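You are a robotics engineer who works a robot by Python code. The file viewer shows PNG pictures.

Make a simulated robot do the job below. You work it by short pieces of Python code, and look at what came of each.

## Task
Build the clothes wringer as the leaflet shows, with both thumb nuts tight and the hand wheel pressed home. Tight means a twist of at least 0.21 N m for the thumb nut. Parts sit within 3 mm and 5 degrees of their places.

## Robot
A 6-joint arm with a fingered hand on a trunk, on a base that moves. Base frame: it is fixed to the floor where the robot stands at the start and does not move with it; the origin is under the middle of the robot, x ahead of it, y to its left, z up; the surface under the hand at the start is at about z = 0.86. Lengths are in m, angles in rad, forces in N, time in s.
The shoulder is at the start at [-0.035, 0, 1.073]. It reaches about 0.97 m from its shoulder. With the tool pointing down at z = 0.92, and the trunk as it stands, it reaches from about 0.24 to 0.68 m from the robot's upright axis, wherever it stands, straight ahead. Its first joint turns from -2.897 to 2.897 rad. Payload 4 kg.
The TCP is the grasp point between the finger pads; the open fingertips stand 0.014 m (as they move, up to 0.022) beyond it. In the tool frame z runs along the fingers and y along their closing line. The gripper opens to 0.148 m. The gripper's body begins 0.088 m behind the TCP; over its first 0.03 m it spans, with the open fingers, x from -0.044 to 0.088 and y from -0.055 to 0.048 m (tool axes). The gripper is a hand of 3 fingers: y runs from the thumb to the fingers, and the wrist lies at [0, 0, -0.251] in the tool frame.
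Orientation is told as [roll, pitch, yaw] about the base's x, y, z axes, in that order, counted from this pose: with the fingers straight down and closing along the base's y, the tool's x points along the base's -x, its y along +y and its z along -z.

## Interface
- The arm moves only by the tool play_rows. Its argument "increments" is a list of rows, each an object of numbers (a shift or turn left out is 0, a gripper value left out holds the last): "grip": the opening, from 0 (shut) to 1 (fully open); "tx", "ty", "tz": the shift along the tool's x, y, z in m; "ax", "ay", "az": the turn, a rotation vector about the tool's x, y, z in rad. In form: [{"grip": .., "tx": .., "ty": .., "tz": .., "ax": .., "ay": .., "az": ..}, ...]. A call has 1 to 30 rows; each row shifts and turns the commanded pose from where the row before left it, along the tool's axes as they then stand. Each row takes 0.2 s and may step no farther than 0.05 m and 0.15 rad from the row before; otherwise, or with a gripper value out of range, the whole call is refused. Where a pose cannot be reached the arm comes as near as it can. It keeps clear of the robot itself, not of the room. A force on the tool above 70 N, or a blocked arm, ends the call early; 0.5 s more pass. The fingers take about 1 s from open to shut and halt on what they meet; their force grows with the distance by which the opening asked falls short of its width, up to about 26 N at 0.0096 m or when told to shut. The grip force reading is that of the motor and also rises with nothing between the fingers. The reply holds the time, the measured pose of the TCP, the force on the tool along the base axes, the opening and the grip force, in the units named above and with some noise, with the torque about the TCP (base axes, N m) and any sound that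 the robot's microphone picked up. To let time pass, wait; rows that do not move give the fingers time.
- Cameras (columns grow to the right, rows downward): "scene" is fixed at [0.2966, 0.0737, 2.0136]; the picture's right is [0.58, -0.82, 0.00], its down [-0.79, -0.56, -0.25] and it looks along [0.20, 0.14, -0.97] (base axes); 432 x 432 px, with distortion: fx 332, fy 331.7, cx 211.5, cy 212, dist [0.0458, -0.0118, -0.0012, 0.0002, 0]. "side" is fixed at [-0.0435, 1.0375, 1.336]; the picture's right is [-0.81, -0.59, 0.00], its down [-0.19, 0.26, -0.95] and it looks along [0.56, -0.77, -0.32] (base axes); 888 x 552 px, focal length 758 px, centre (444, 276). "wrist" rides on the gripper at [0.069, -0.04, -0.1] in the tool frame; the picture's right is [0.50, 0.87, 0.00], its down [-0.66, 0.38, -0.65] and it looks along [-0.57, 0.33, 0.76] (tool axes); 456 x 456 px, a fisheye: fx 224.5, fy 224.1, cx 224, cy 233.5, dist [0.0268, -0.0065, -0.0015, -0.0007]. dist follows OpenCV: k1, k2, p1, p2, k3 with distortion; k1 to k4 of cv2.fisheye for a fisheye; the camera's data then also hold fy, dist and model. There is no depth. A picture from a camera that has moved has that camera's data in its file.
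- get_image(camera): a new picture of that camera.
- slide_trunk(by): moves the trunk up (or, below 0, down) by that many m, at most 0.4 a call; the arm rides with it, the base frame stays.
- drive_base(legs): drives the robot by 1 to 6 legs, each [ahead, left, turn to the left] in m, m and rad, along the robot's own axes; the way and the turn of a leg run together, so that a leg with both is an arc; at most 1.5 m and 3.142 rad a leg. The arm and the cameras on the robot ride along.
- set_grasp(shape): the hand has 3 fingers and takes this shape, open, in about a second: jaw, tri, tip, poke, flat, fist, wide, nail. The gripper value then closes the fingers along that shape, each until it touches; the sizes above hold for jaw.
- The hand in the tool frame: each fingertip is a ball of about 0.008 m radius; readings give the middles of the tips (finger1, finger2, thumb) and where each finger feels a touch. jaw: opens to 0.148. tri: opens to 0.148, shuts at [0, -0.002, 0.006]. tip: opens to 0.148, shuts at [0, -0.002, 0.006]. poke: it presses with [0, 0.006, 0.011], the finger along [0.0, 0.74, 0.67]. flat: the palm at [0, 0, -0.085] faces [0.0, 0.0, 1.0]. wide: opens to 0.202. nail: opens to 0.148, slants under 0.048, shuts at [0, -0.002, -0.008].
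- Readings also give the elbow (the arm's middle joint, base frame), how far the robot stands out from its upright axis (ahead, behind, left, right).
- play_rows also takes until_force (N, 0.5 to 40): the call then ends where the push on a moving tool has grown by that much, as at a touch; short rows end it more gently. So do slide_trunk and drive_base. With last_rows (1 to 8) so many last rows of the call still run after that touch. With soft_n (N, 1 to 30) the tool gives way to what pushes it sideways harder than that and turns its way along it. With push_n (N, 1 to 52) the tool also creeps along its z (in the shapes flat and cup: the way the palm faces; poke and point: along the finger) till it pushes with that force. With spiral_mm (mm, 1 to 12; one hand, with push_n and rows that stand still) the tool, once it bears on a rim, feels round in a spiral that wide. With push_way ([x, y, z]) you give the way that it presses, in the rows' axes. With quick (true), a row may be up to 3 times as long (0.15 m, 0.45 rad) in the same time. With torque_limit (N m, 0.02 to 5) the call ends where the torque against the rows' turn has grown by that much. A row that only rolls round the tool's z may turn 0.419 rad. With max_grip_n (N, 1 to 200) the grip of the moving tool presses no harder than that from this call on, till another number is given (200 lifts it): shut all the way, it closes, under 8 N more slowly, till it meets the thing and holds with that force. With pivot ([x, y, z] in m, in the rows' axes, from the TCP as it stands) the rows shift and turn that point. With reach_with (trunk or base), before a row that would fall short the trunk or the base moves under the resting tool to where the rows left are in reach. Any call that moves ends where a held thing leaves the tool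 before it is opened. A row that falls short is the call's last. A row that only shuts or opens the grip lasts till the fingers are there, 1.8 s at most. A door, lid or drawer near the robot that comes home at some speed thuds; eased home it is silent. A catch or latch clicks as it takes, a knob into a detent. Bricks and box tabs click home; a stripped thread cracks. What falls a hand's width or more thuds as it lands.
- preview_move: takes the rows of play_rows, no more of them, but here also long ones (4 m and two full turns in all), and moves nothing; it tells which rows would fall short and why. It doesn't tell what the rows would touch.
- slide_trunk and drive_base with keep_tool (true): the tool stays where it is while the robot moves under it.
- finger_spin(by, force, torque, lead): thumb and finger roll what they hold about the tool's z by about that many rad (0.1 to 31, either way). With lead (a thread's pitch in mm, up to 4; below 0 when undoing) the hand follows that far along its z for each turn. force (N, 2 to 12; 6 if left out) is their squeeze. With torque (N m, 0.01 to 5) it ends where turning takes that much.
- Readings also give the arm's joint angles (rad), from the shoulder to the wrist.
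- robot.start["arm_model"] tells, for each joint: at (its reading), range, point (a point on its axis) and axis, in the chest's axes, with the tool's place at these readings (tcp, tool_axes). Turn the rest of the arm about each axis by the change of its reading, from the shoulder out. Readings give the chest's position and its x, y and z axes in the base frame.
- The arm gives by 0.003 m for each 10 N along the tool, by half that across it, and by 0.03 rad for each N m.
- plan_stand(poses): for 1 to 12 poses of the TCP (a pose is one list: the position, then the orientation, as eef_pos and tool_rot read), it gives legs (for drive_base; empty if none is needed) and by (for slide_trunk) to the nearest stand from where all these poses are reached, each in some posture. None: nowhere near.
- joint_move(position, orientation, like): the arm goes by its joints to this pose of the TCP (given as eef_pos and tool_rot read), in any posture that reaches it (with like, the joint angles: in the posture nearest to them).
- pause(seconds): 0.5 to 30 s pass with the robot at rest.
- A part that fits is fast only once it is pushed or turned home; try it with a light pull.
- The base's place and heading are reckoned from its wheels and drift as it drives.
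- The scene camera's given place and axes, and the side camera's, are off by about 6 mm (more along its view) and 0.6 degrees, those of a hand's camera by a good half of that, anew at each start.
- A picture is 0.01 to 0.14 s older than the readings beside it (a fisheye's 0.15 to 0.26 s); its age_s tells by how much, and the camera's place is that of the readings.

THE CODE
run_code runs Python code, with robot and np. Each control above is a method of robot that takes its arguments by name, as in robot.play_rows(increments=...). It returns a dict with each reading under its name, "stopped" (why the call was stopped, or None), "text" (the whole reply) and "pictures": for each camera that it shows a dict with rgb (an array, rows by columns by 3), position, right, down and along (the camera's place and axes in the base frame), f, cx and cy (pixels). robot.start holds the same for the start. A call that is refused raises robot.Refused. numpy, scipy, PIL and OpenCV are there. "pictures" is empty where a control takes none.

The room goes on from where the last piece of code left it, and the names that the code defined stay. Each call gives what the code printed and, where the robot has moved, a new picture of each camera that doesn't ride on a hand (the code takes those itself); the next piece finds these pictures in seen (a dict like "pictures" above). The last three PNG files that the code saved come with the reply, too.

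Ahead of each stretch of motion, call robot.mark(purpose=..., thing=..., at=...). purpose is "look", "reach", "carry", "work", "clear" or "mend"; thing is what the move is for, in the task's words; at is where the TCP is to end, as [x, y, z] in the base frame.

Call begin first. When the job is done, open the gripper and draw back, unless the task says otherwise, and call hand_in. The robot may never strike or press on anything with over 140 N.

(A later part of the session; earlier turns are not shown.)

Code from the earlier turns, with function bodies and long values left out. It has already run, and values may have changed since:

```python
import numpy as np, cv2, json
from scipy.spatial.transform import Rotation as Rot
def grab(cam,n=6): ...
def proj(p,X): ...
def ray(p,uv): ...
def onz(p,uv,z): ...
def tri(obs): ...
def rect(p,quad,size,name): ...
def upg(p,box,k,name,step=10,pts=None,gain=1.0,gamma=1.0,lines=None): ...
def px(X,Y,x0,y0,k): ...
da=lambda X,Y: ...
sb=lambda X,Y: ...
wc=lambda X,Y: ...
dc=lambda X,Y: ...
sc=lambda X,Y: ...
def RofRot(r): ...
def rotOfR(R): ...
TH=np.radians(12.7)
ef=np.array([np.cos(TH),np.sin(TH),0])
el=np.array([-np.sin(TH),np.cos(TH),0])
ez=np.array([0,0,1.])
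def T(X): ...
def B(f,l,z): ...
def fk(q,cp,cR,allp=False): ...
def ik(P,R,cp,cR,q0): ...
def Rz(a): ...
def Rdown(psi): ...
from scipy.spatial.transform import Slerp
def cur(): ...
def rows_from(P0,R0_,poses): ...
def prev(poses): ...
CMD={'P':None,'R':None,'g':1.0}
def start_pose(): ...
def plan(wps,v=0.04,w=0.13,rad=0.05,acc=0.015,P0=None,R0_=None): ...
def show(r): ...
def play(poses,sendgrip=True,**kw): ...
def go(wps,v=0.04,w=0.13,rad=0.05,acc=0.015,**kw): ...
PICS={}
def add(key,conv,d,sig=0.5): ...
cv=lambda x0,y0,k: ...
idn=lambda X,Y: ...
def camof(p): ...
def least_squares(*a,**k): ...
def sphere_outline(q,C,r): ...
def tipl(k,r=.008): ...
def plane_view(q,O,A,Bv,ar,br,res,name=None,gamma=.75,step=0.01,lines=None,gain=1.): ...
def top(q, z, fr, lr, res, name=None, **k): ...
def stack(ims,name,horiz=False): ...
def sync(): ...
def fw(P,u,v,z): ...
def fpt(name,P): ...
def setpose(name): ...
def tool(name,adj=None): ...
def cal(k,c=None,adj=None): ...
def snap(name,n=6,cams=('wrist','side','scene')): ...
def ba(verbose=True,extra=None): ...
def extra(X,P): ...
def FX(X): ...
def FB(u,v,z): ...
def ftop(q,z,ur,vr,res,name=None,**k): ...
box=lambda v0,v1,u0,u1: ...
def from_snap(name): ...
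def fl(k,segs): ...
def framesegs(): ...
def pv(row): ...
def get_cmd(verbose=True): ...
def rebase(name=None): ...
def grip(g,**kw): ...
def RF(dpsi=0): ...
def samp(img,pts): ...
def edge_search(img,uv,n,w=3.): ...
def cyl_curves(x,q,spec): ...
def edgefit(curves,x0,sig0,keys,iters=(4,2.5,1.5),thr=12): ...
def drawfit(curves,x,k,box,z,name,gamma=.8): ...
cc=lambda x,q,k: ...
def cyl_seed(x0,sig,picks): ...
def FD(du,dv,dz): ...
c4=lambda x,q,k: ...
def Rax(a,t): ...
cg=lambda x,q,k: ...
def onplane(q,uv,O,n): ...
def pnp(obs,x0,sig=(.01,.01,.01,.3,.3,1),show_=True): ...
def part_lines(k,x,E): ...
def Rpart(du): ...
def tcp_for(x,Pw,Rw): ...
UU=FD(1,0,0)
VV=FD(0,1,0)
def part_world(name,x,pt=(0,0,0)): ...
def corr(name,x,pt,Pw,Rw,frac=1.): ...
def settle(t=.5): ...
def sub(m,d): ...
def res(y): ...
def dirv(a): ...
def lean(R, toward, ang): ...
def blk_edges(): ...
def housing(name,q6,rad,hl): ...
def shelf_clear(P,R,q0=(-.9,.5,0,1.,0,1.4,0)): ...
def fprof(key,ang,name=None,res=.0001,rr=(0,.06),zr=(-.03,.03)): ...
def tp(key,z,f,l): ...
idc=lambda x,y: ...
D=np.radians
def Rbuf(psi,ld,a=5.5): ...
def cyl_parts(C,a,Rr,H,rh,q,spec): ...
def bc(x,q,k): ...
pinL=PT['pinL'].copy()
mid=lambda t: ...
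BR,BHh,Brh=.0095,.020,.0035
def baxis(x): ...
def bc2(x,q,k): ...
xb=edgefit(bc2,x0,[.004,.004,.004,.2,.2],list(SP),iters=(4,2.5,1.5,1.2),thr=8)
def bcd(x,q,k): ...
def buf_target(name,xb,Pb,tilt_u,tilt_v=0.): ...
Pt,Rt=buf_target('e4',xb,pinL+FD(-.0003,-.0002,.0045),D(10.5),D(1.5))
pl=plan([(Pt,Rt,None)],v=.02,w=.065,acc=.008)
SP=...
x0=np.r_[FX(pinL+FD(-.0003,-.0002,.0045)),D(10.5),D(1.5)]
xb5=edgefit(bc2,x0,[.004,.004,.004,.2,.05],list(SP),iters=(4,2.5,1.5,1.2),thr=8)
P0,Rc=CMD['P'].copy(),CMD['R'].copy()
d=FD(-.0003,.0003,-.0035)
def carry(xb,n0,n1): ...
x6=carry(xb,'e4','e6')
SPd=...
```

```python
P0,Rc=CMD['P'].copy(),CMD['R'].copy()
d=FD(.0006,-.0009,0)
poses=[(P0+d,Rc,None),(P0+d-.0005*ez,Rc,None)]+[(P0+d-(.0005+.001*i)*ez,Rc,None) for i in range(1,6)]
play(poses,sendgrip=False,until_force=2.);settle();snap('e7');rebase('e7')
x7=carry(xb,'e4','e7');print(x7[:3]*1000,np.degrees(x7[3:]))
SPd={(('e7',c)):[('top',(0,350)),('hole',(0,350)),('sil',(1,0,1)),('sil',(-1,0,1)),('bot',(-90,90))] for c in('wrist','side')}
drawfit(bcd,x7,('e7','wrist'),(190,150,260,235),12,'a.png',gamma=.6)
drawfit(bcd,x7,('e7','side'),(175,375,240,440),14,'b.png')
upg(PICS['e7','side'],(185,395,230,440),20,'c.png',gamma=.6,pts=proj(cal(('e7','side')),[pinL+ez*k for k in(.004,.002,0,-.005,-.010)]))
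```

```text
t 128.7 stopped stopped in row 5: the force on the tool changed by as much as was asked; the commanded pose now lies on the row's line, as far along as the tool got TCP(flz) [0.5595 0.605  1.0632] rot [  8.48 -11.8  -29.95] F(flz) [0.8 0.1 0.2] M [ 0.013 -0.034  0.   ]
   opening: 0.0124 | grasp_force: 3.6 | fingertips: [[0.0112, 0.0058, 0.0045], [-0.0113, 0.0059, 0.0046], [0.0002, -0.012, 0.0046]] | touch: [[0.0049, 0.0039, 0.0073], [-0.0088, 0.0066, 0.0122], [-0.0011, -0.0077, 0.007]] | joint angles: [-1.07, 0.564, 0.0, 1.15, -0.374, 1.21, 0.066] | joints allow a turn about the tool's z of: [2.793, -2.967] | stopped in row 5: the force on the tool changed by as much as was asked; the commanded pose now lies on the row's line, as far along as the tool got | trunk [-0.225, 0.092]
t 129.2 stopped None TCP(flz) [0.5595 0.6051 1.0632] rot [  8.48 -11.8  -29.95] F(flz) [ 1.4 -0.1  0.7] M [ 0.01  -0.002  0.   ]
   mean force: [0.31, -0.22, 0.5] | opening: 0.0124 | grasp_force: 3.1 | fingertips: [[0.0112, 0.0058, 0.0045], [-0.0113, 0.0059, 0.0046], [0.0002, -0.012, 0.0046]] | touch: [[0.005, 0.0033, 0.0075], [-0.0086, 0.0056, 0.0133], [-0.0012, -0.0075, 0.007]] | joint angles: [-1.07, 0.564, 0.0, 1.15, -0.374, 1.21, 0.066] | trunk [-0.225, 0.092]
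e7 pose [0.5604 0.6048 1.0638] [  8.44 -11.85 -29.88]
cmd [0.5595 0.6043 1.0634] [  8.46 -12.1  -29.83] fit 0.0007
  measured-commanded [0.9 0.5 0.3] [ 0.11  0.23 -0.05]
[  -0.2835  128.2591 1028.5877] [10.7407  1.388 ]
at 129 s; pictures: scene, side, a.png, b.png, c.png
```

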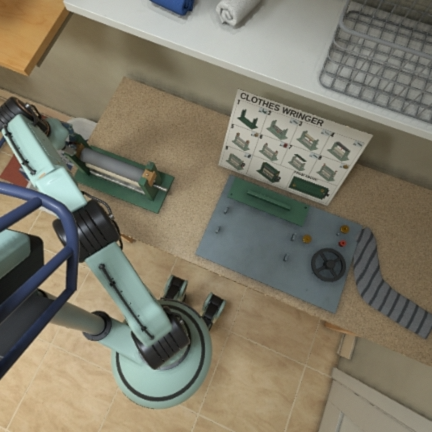

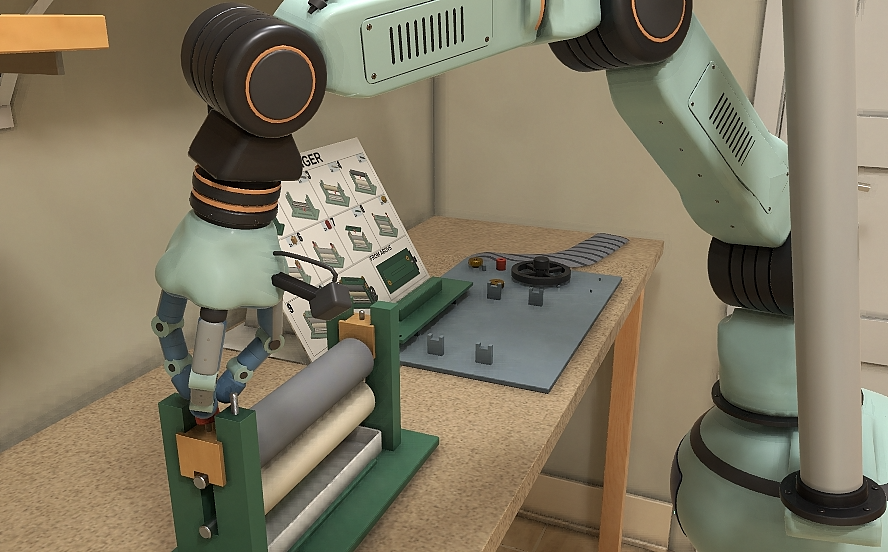

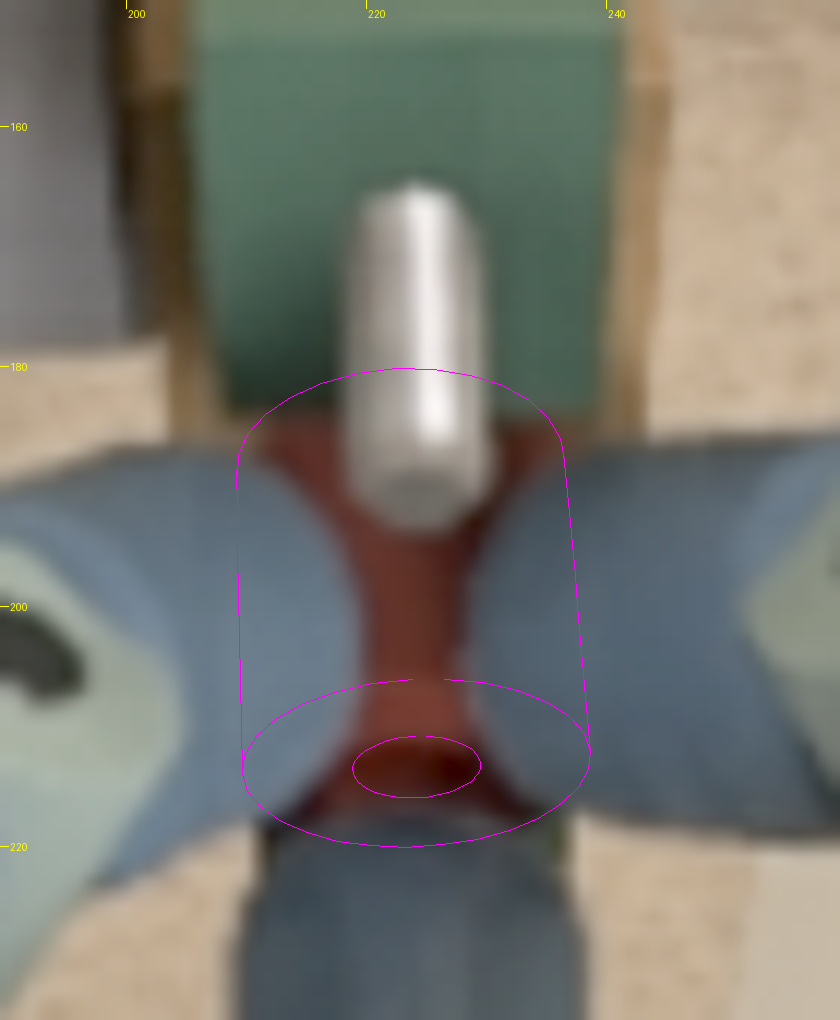

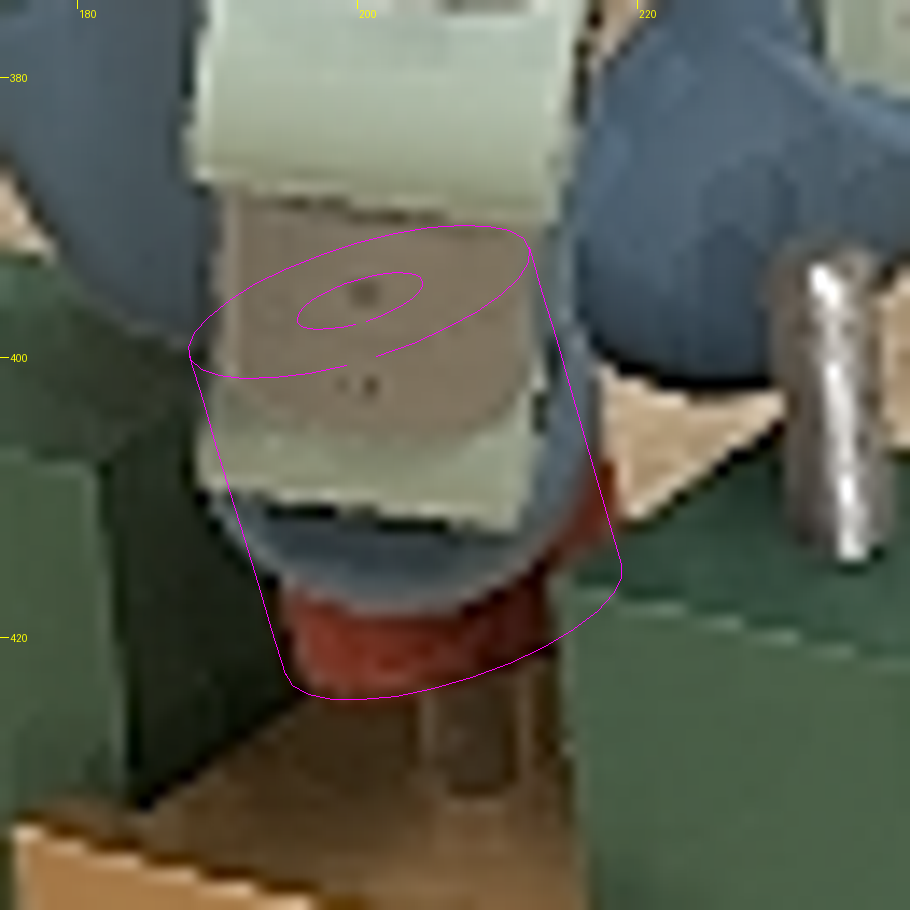

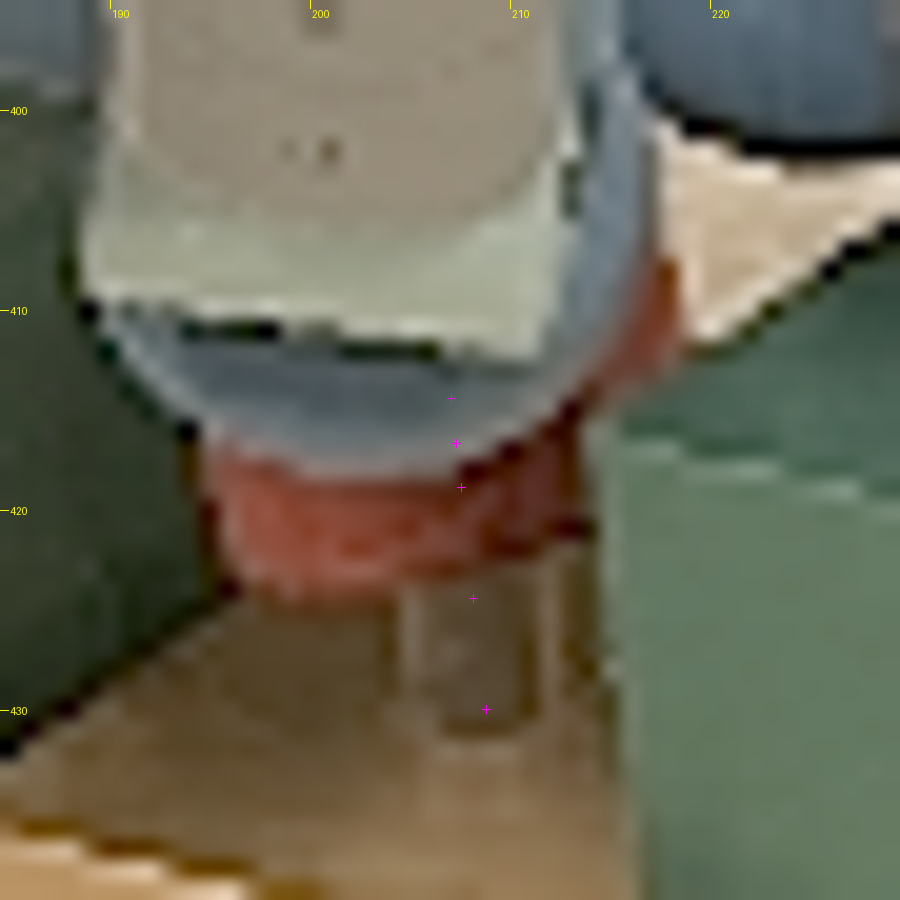

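```python
P0,Rc=CMD['P'].copy(),CMD['R'].copy()
d=FD(.0005,0.0001,0)
poses=[(P0+d-.0005*ez,Rc,None)]+[(P0+d-(.0005+.001*i)*ez,Rc,None) for i in range(1,5)]
play(poses,sendgrip=False,until_force=3.);settle();snap('e8');rebase('e8')
x7=carry(xb,'e4','e8');print(x7[:3]*1000,np.degrees(x7[3:]))
SPd={(('e8',c)):[('top',(0,350)),('hole',(0,350)),('sil',(1,0,1)),('sil',(-1,0,1)),('bot',(-90,90))] for c in('wrist','side')}
drawfit(bcd,x7,('e8','wrist'),(190,150,260,235),12,'a.png',gamma=.6)
upg(PICS['e8','side'],(185,395,230,440),20,'c.png',gamma=.6,pts=proj(cal(('e8','side')),[pinL+ez*k for k in(.004,.002,0,-.005,-.010)]))
```

```text
t 130.5 stopped None TCP(flz) [0.5604 0.604  1.0601] rot [  8.48 -11.8  -29.95] F(flz) [-0.3  0.9  1. ] M [-0.027  0.016 -0.02 ]
   opening: 0.0122 | grasp_force: 3.8 | fingertips: [[0.0112, 0.0058, 0.0045], [-0.0113, 0.0059, 0.0046], [0.0002, -0.012, 0.0046]] | touch: [[0.0055, 0.0036, 0.0069], [-0.0095, 0.006, 0.0143], [-0.0011, -0.007, 0.0068]] | joint angles: [-1.068, 0.562, 0.0, 1.164, -0.374, 1.197, 0.068] | joints allow a turn about the tool's z of: [2.793, -2.967] | trunk [-0.225, 0.092]
t 131.0 stopped None TCP(flz) [0.5604 0.6039 1.0601] rot [  8.48 -11.8  -29.95] F(flz) [ 0.3 -0.6  0.4] M [ 0.004  0.02  -0.01 ]
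   mean force: [0.24, 0.07, -0.18] | opening: 0.0122 | grasp_force: 4.2 | fingertips: [[0.0112, 0.0058, 0.0045], [-0.0113, 0.0059, 0.0046], [0.0002, -0.012, 0.0046]] | touch: [[0.005, 0.0036, 0.0067], [-0.0091, 0.0057, 0.014], [-0.0012, -0.0066, 0.0075]] | joint angles: [-1.068, 0.562, 0.0, 1.164, -0.374, 1.197, 0.068] | trunk [-0.225, 0.092]
e8 pose [0.5604 0.6038 1.0606] [  8.5  -11.82 -29.91]
cmd [0.5602 0.6047 1.0588] [  8.48 -12.09 -29.82] fit 0.0007
  measured-commanded [ 0.3 -0.9  1.8] [ 0.16  0.22 -0.08]
[  -0.2771  127.2917 1025.4546] [10.7333  1.3166]
at 131 s; pictures: scene, side, a.png, c.png
```

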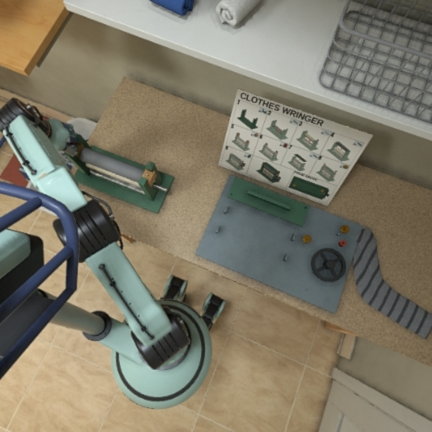

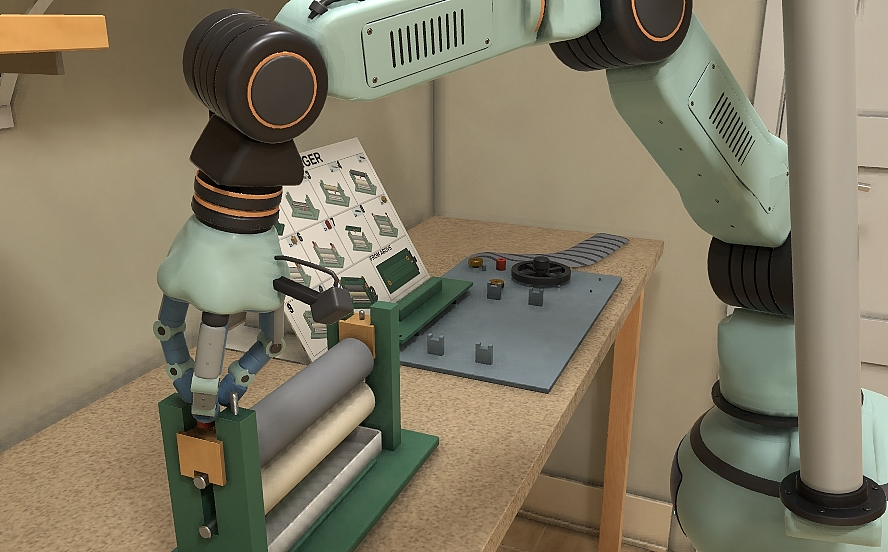

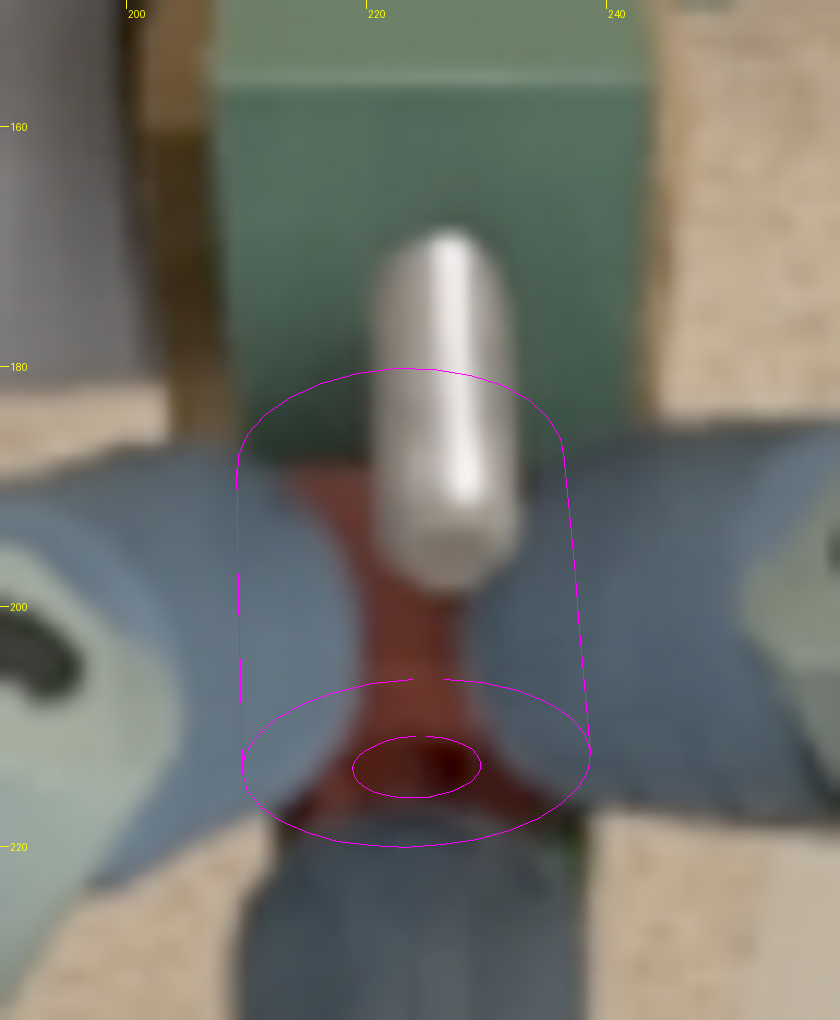

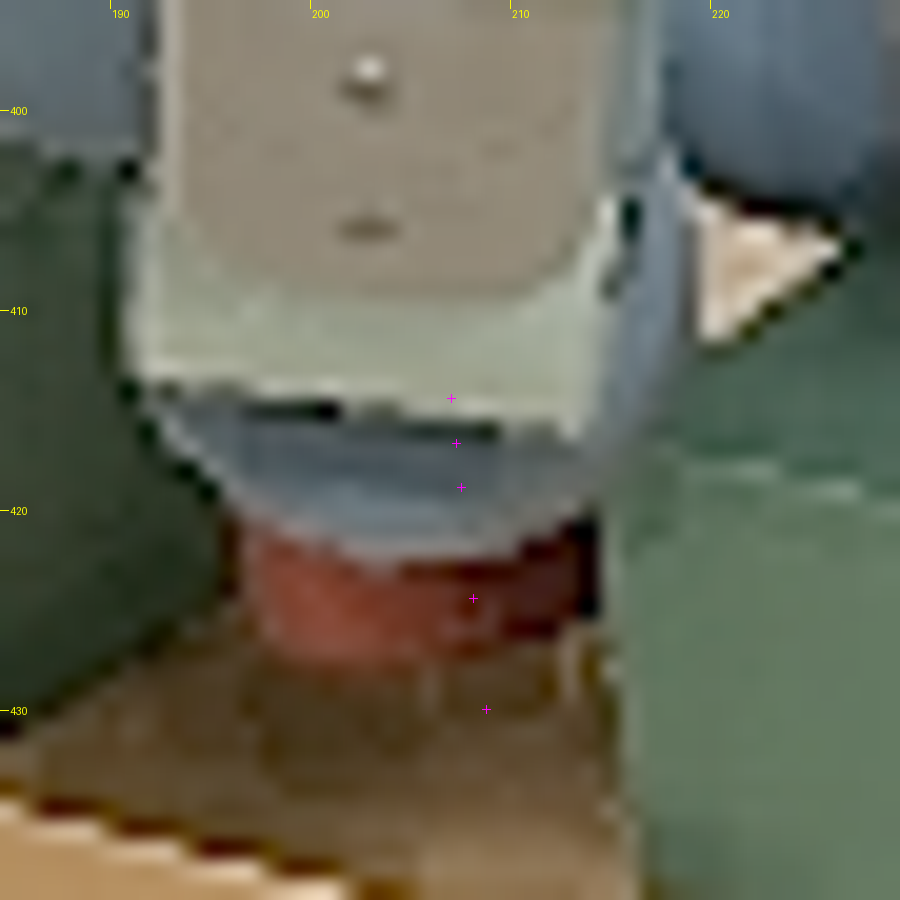

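```python
P0,Rc=CMD['P'].copy(),CMD['R'].copy()
d=FD(.0002,0.0005,0)
r=play([(P0+d-.001*i*ez,Rc,None) for i in (1,2)],sendgrip=False,until_force=3.)
rebase();P0,Rc=CMD['P'].copy(),CMD['R'].copy()
up=-Rc[:,2]
Pe=P0+.045*ez-.004*ef
robot.mark(purpose='clear',thing='red buffer',at=[float(x) for x in Pe])
CMD['g']=.08
poses=[(P0+ez*dz-ef*k,Rc,g) for dz,k,g in ((0,0,.12),(.0005,0,.16),(.002,0,.19),(.008,0,.2),(.020,.001,.2),(.035,.003,.2),(.045,.004,.2))]
play(poses);settle();snap('e9');rebase('e9')
upg(PICS['e9','wrist'],(180,110,270,200),10,'a.png',gamma=.6)
upg(PICS['e9','side'],(165,385,255,475),10,'b.png',gamma=.7)
```

```text
t 131.7 stopped None TCP(flz) [0.5602 0.6051 1.058 ] rot [  8.37 -11.8  -29.95] F(flz) [-0.6  0.6  0.8] M [-0.005  0.022 -0.02 ]
   opening: 0.0122 | grasp_force: 4.4 | fingertips: [[0.0112, 0.0058, 0.0045], [-0.0113, 0.0059, 0.0046], [0.0002, -0.012, 0.0046]] | touch: [[0.005, 0.0028, 0.0062], [-0.0084, 0.0057, 0.0137], [-0.0006, -0.0075, 0.0072]] | joint angles: [-1.068, 0.569, 0.0, 1.159, -0.374, 1.197, 0.068] | joints allow a turn about the tool's z of: [2.793, -2.967] | trunk [-0.225, 0.092]
cmd [0.5603 0.6052 1.0568] [  8.47 -12.1  -29.83] fit 0.0006
t 134.2 stopped None TCP(flz) [0.556  0.6052 1.1016] rot [  8.48 -11.8  -29.95] F(flz) [-0.6 -0.6 -0.5] M [0.004 0.02  0.01 ]
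   opening: 0.0296 | grasp_force: 0.0 | fingertips: [[0.0202, 0.0111, 0.006], [-0.0201, 0.0104, 0.0063], [0.0001, -0.0233, 0.0055]] | joint angles: [-1.087, 0.55, 0.0, 1.066, -0.365, 1.306, 0.045] | joints allow a turn about the tool's z of: [2.967, -2.967] | trunk [-0.225, 0.092]
t 134.7 stopped None TCP(flz) [0.5562 0.6049 1.1018] rot [  8.37 -11.8  -29.95] F(flz) [-0.3 -0.2  0. ] M [0.   0.   0.02]
   mean force: [-0.12, 0.19, 0.25] | opening: 0.0296 | grasp_force: 0.1 | fingertips: [[0.0202, 0.0111, 0.006], [-0.0201, 0.0104, 0.0063], [0.0001, -0.0233, 0.0055]] | joint angles: [-1.087, 0.55, 0.0, 1.066, -0.365, 1.306, 0.045] | trunk [-0.225, 0.092]
e9 pose [0.5561 0.6054 1.1016] [  8.4  -11.8  -29.92]
cmd [0.5565 0.6053 1.1023] [  8.48 -12.11 -29.83] fit 0.001
  measured-commanded [-0.5  0.1 -0.7] [ 0.09  0.3  -0.11]
at 135 s; pictures: scene, side, a.png, b.png
```

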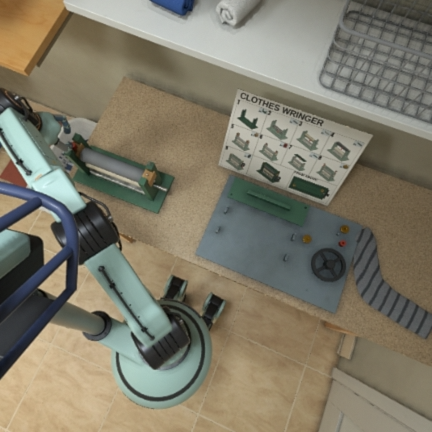

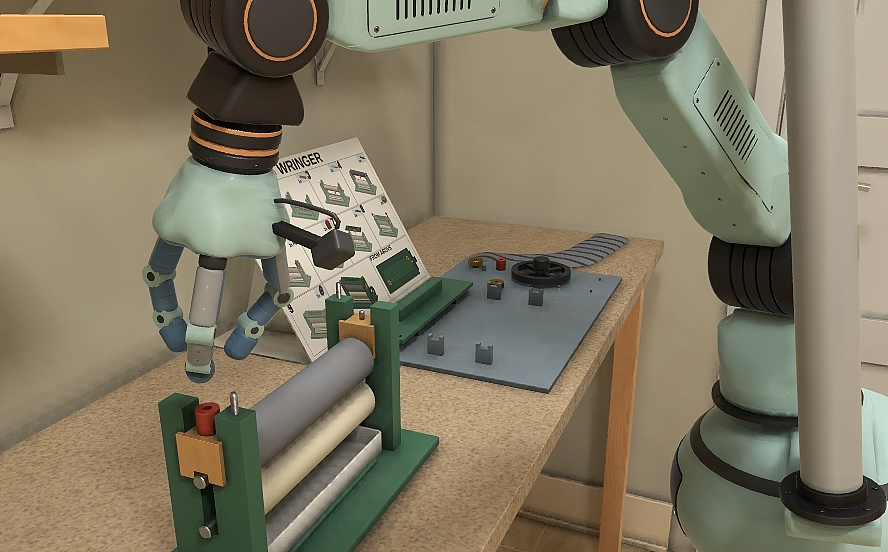

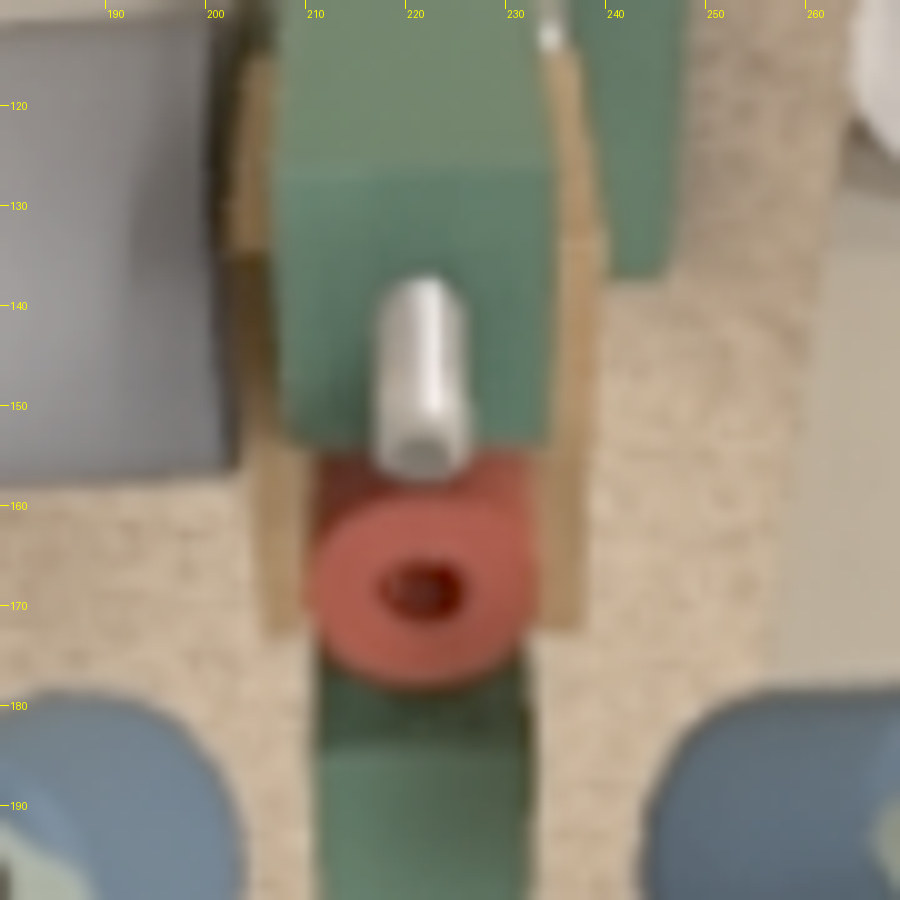

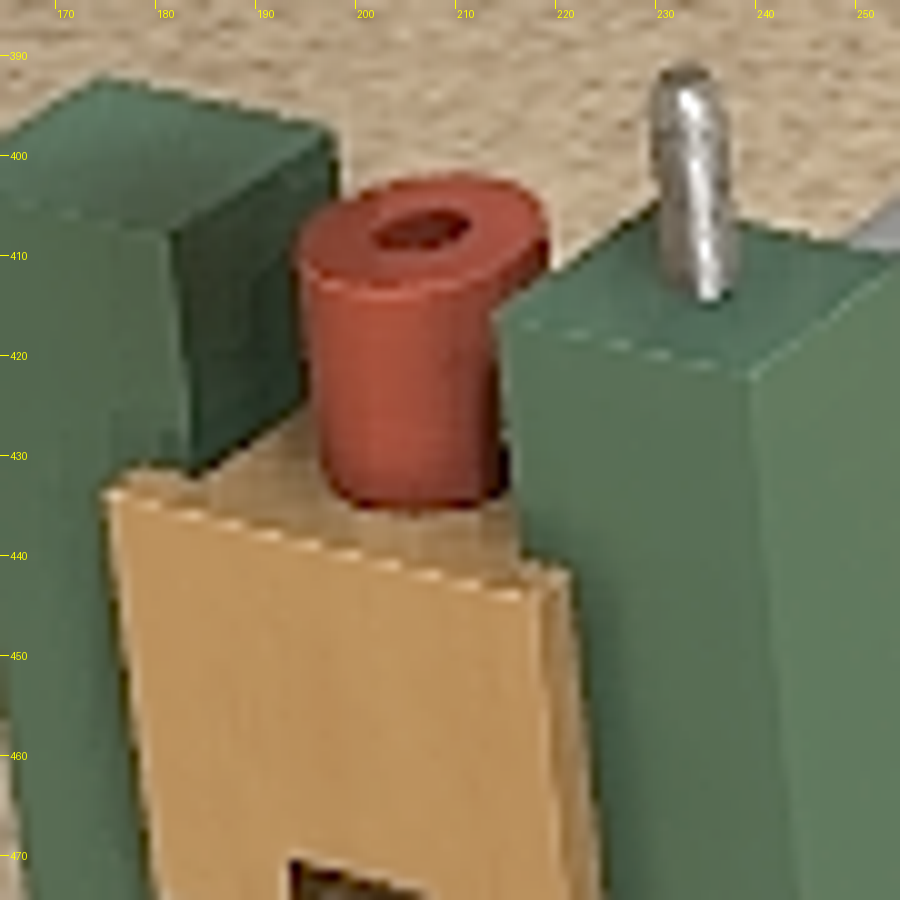

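```python
X,e=tri([(cal(('e9','wrist')),cv(180,110,10)(422,592)),(cal(('e9','side')),cv(165,385,10)(423,231))]);print('left buffer top',FX(X),e)
add(('e2','wrist'),cv(160,170,8),{'red2':(269,552),'nut2':(729,705),'red1':(546,347)})
add(('e3','wrist'),cv(160,170,8),{'red2':(243,532),'nut2':(699,686)})
C2=np.mean([onz(cal(('e2','wrist')),cv(160,170,8)(269,552),.8832),onz(cal(('e3','wrist')),cv(160,170,8)(243,532),.8832)],0);print(T(C2),T(onz(cal(('e2','wrist')),cv(160,170,8)(546,347),.8832)))
Rp2=Rbuf(-40,330,3.)
print([np.degrees(np.arctan2(*T(Rp2@np.array([np.cos(a),np.sin(a),0]))[[1,0]])).round(0) for a in D([30,150,-90])],[T(Rp2@np.array([np.cos(a),np.sin(a),0]))[2].round(3) for a in D([30,150,-90])])
Pg=C2-Rp2[:,2]*.0152
Ph=Pg+.024*ez
P0,R0c=CMD['P'],CMD['R']
mid=lambda t:Slerp([0,1],Rot.from_matrix([R0c,Rp2]))(t).as_matrix()
wps=[(B(.555,.52,1.114),mid(.05),None),(B(.565,.28,1.114),mid(.4),None),(B(.635,-.27,1.0),mid(.95),None),(Ph+.03*ez,Rp2,None),(Ph,Rp2,None)]
pl=plan(wps,v=.045)
print(len(pl),[shelf_clear(p[0],p[1]) for p in pl[:4]])
robot.mark(purpose='reach',thing='red buffer',at=[float(x) for x in Pg])
play(pl,sendgrip=False);settle();snap('f1');rebase('f1')
top(('f1','wrist'),.8832,(.60,.72),(-.26,-.39),.00015,gamma=.7).save('a.png')
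```

```text
left buffer top [-0.0009  0.1284  1.039 ] [array([-0.2, -0.7]), array([-0.6, -0.4])]
[ 0.6484 -0.3238  0.8832] [ 0.6513 -0.2893  0.8832]
[np.float64(110.0), np.float64(-10.0), np.float64(-130.0)] [np.float64(0.052), np.float64(-0.026), np.float64(-0.026)]
25 [(0.063, 0.0), (0.07, 0.0), (0.092, 0.0), (0.123, 0.0)]
t 140.2 stopped None TCP(flz) [ 0.648  -0.3236  0.9232] rot [  1.43   2.75 -40.03] F(flz) [ 0.5 -0.   1.2] M [-0.031 -0.003  0.   ]
   opening: 0.0296 | grasp_force: 0.1 | fingertips: [[0.0202, 0.0111, 0.006], [-0.0198, 0.0122, 0.0066], [0.0001, -0.0233, 0.0055]] | joint angles: [0.716, 0.803, 0.0, 1.018, 0.143, 1.244, -1.663] | joints allow a turn about the tool's z of: [4.538, -1.222] | trunk [-0.225, 0.092]
t 140.7 stopped None TCP(flz) [ 0.6482 -0.3238  0.9231] rot [  1.43   2.75 -40.14] F(flz) [0.4 0.7 0.3] M [ 0.034  0.013 -0.02 ]
   mean force: [-0.19, -0.09, -0.45] | opening: 0.0296 | grasp_force: 0.0 | fingertips: [[0.0202, 0.0111, 0.006], [-0.0198, 0.0122, 0.0066], [0.0001, -0.0233, 0.0055]] | joint angles: [0.716, 0.803, 0.0, 1.016, 0.141, 1.244, -1.663] | trunk [-0.225, 0.092]
f1 pose [ 0.649  -0.3243  0.9228] [  1.45   2.65 -40.11]
cmd [ 0.6487 -0.325   0.9223] [  1.46   2.62 -40.02] fit 0.001
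  measured-commanded [0.4 0.7 0.5] [ 0.01  0.03 -0.09]
at 141 s; pictures: scene, side, a.png
```

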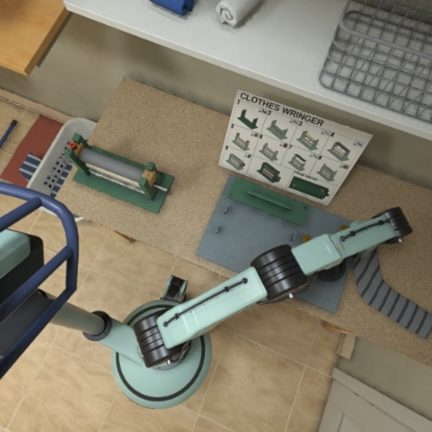

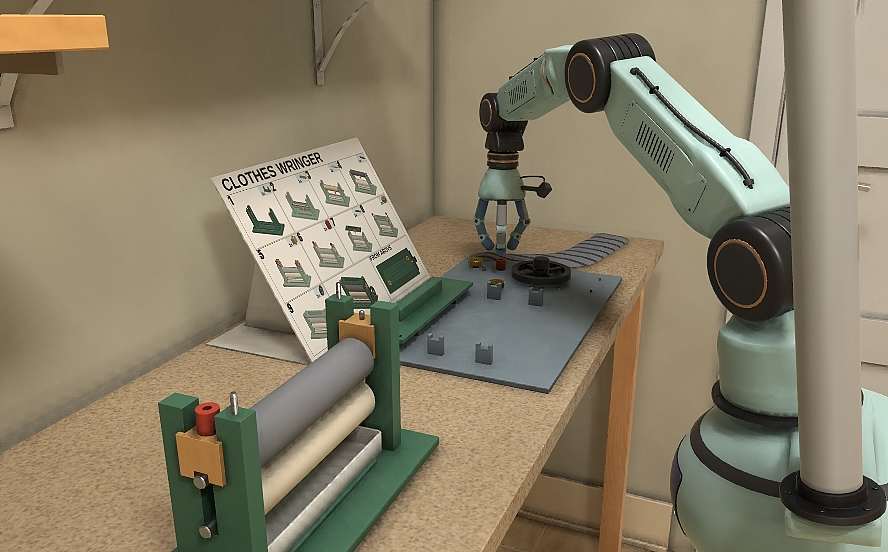

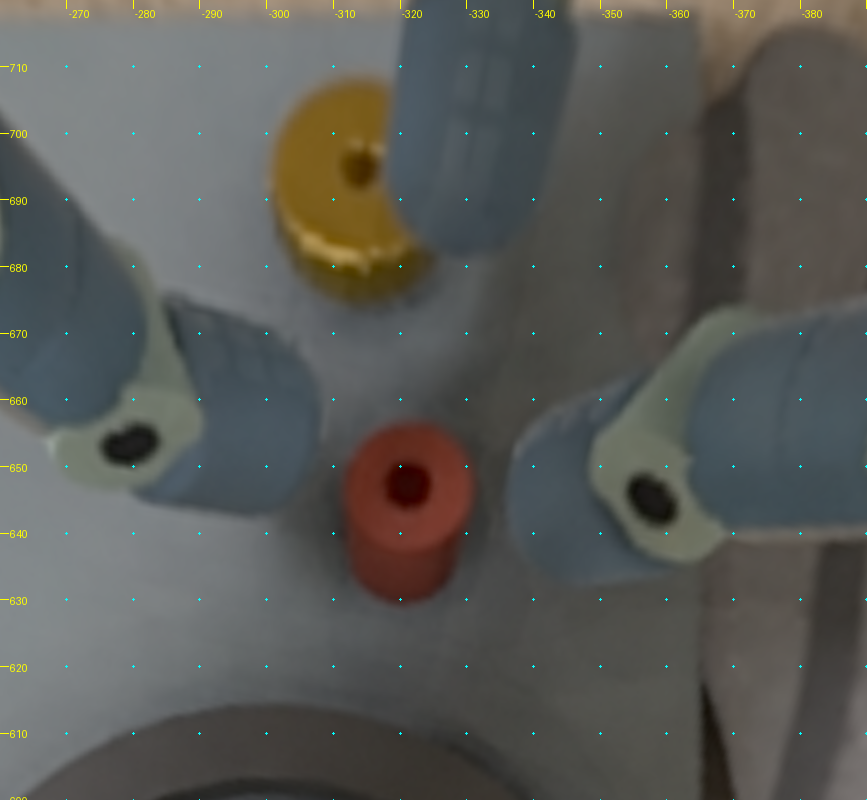

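```python
C2=B(.6470,-.3217,.8832)
Pm,Rm=tool('f1')
Pg=C2-Rm[:,2]*.0152
Pc=Pg-np.array([.4,.4,.3])@np.array([ef,el,ez])*.001
go([(Pc+.012*ez,CMD['R'],None),(Pc,CMD['R'],None)],v=.008,acc=.004,rad=.006)
settle();snap('f2');rebase('f2');print((T(tool('f2')[0]-Pg)*1000).round(1))
Pm,Rm=tool('f2')
upg(PICS['f2','wrist'],(160,170,290,290),8,'a.png',gamma=.6,pts=proj(cal(('f2','wrist')),[Pm+Rm[:,2]*k for k in (.014,.0152,.0164)]))
upg(PICS['f2','side'],(470,235,530,285),16,'b.png',gamma=.7,pts=proj(cal(('f2','side')),[Pm+Rm[:,2]*k for k in (.0152,)]))
```

```text
t 141.9 stopped None TCP(flz) [ 0.6464 -0.3219  0.8987] rot [  1.43   2.75 -40.14] F(flz) [ 0.8 -0.6 -1.2] M [ 0.001 -0.041 -0.03 ]
   opening: 0.0296 | grasp_force: 0.0 | fingertips: [[0.0202, 0.0111, 0.006], [-0.0198, 0.0122, 0.0066], [0.0001, -0.0233, 0.0055]] | joint angles: [0.71, 0.82, 0.0, 1.054, 0.145, 1.189, -1.667] | joints allow a turn about the tool's z of: [4.538, -1.222] | trunk [-0.225, 0.092]
t 142.4 stopped None TCP(flz) [ 0.6464 -0.3219  0.8989] rot [  1.43   2.75 -40.14] F(flz) [0.5 0.2 0. ] M [0.004 0.02  0.   ]
   mean force: [-0.16, -0.37, 0.41] | opening: 0.0296 | grasp_force: 0.2 | fingertips: [[0.0202, 0.0111, 0.006], [-0.0198, 0.0122, 0.0066], [0.0001, -0.0233, 0.0055]] | joint angles: [0.71, 0.82, 0.0, 1.054, 0.145, 1.189, -1.667] | trunk [-0.225, 0.092]
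f2 pose [ 0.647  -0.3218  0.8987] [  1.47   2.68 -40.09]
cmd [ 0.6471 -0.3229  0.8981] [  1.45   2.63 -40.  ] fit 0.001
  measured-commanded [-0.1  1.1  0.7] [ 0.05  0.03 -0.09]
[-0.3  0.6  0.3]
at 142 s; pictures: scene, side, a.png, b.png
```

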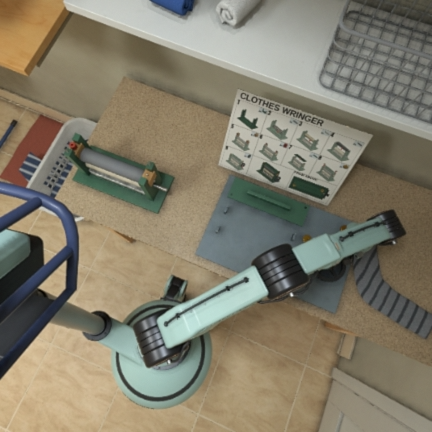

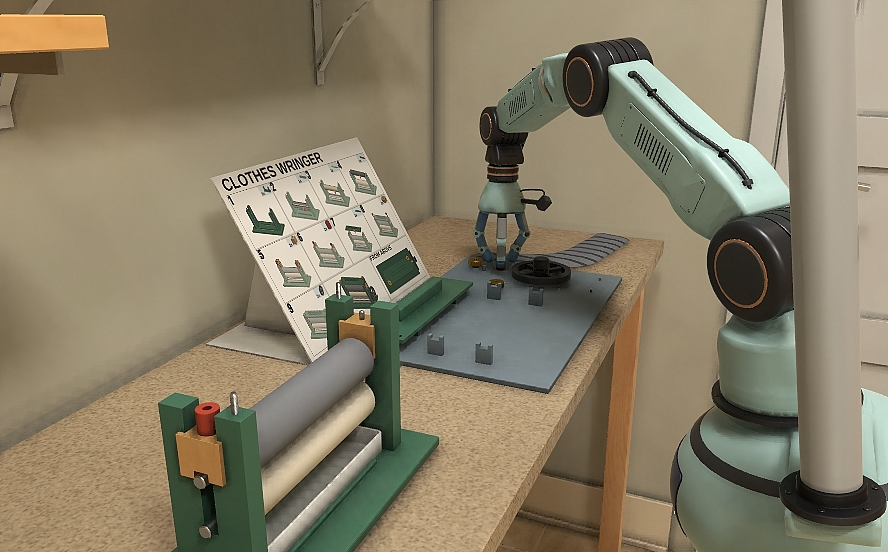

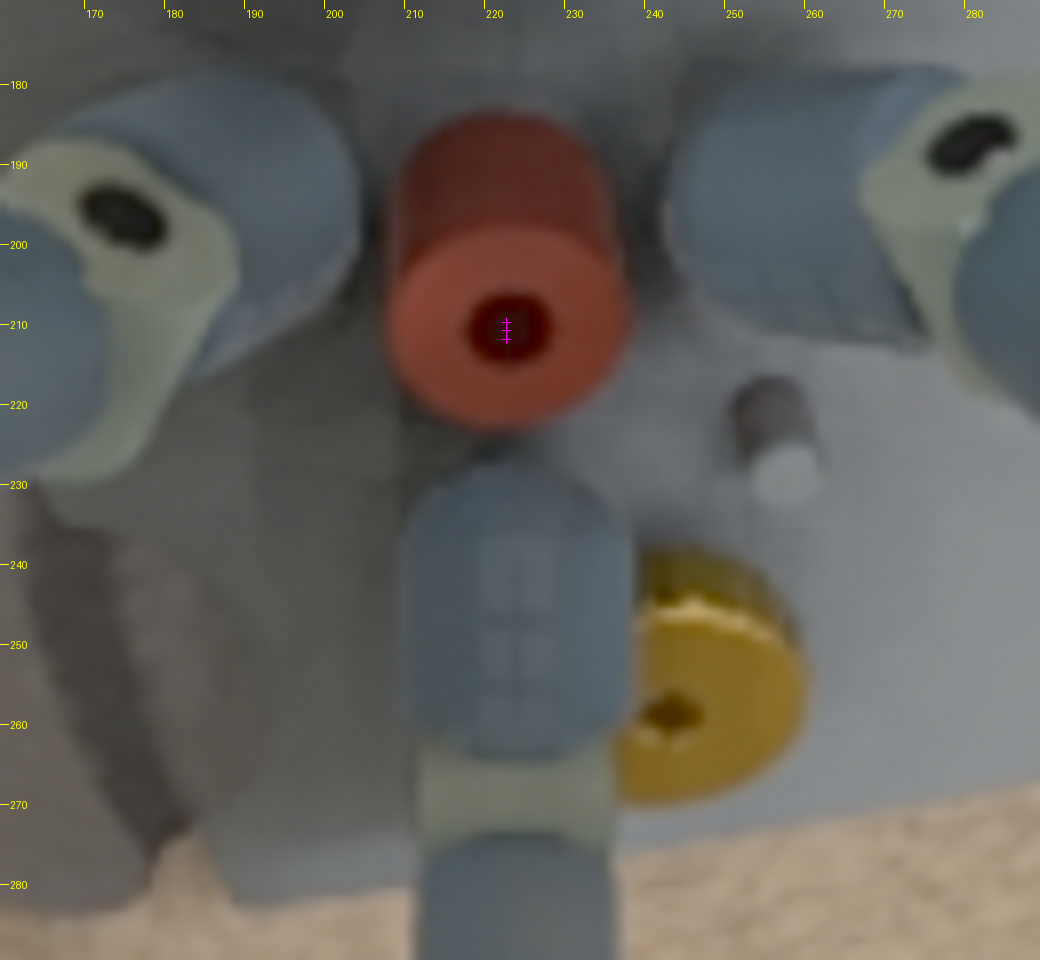

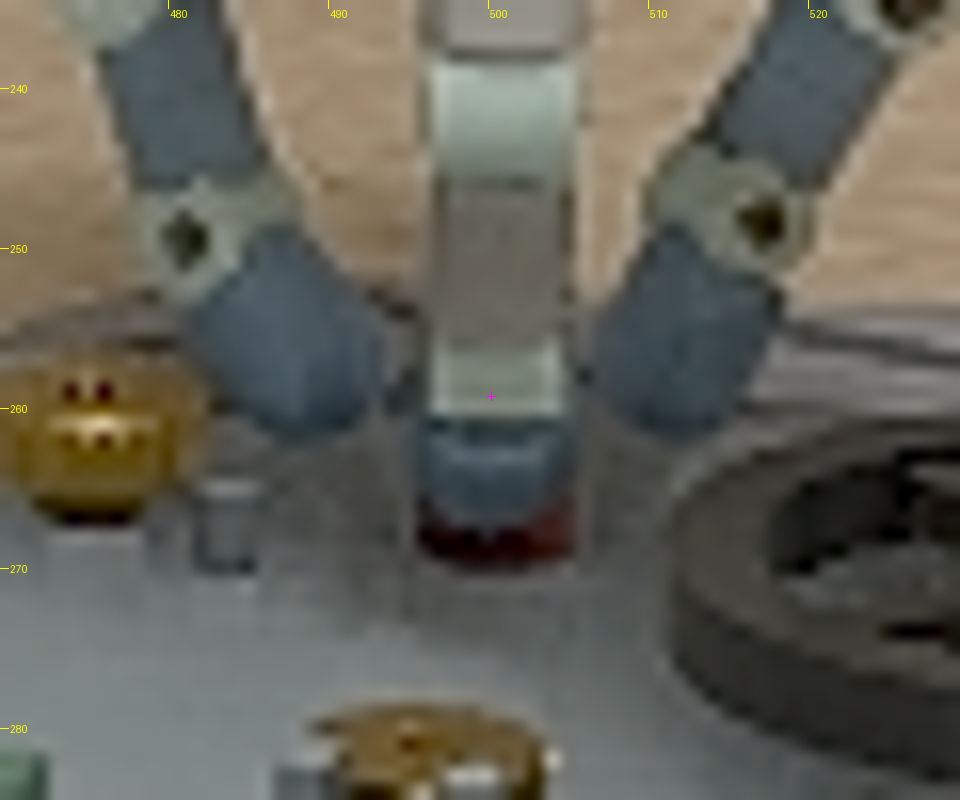

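```python
r=grip(0.,max_grip_n=4)
tp_=np.array(r['fingertips']);tc=np.array(r['touch']);d=tc-tp_;print(np.degrees(np.arctan2(d[:,2],np.hypot(d[:,0],d[:,1]))).round(0))
snap('f3');rebase('f3')
upg(PICS['f3','wrist'],(160,170,290,290),8,'a.png',gamma=.6)
```

```text
t 143.7 stopped None TCP(flz) [ 0.6464 -0.3219  0.8989] rot [  1.43   2.75 -40.14] F(flz) [-0.2 -0.2  0.1] M [-0.008  0.012 -0.01 ]
   mean force: [0.1, -0.13, 0.08] | opening: 0.0161 | grasp_force: 3.8 | fingertips: [[0.0142, 0.0075, 0.0051], [-0.0134, 0.0071, 0.0062], [-0.0003, -0.0156, 0.0044]] | touch: [[0.008, 0.0055, 0.0069], [-0.0081, 0.0047, 0.0063], [-0.001, -0.0084, 0.0056]] | joint angles: [0.71, 0.82, 0.0, 1.054, 0.145, 1.189, -1.667] | joints allow a turn about the tool's z of: [4.538, -1.222] | trunk [-0.225, 0.092]
[15.  1.  9.]
f3 pose [ 0.647  -0.3218  0.8987] [  1.47   2.69 -40.09]
cmd [ 0.6467 -0.3222  0.8981] [  1.46   2.62 -40.  ] fit 0.001
  measured-commanded [0.3 0.4 0.6] [ 0.06  0.04 -0.09]
at 144 s; pictures: scene, side, a.png
```

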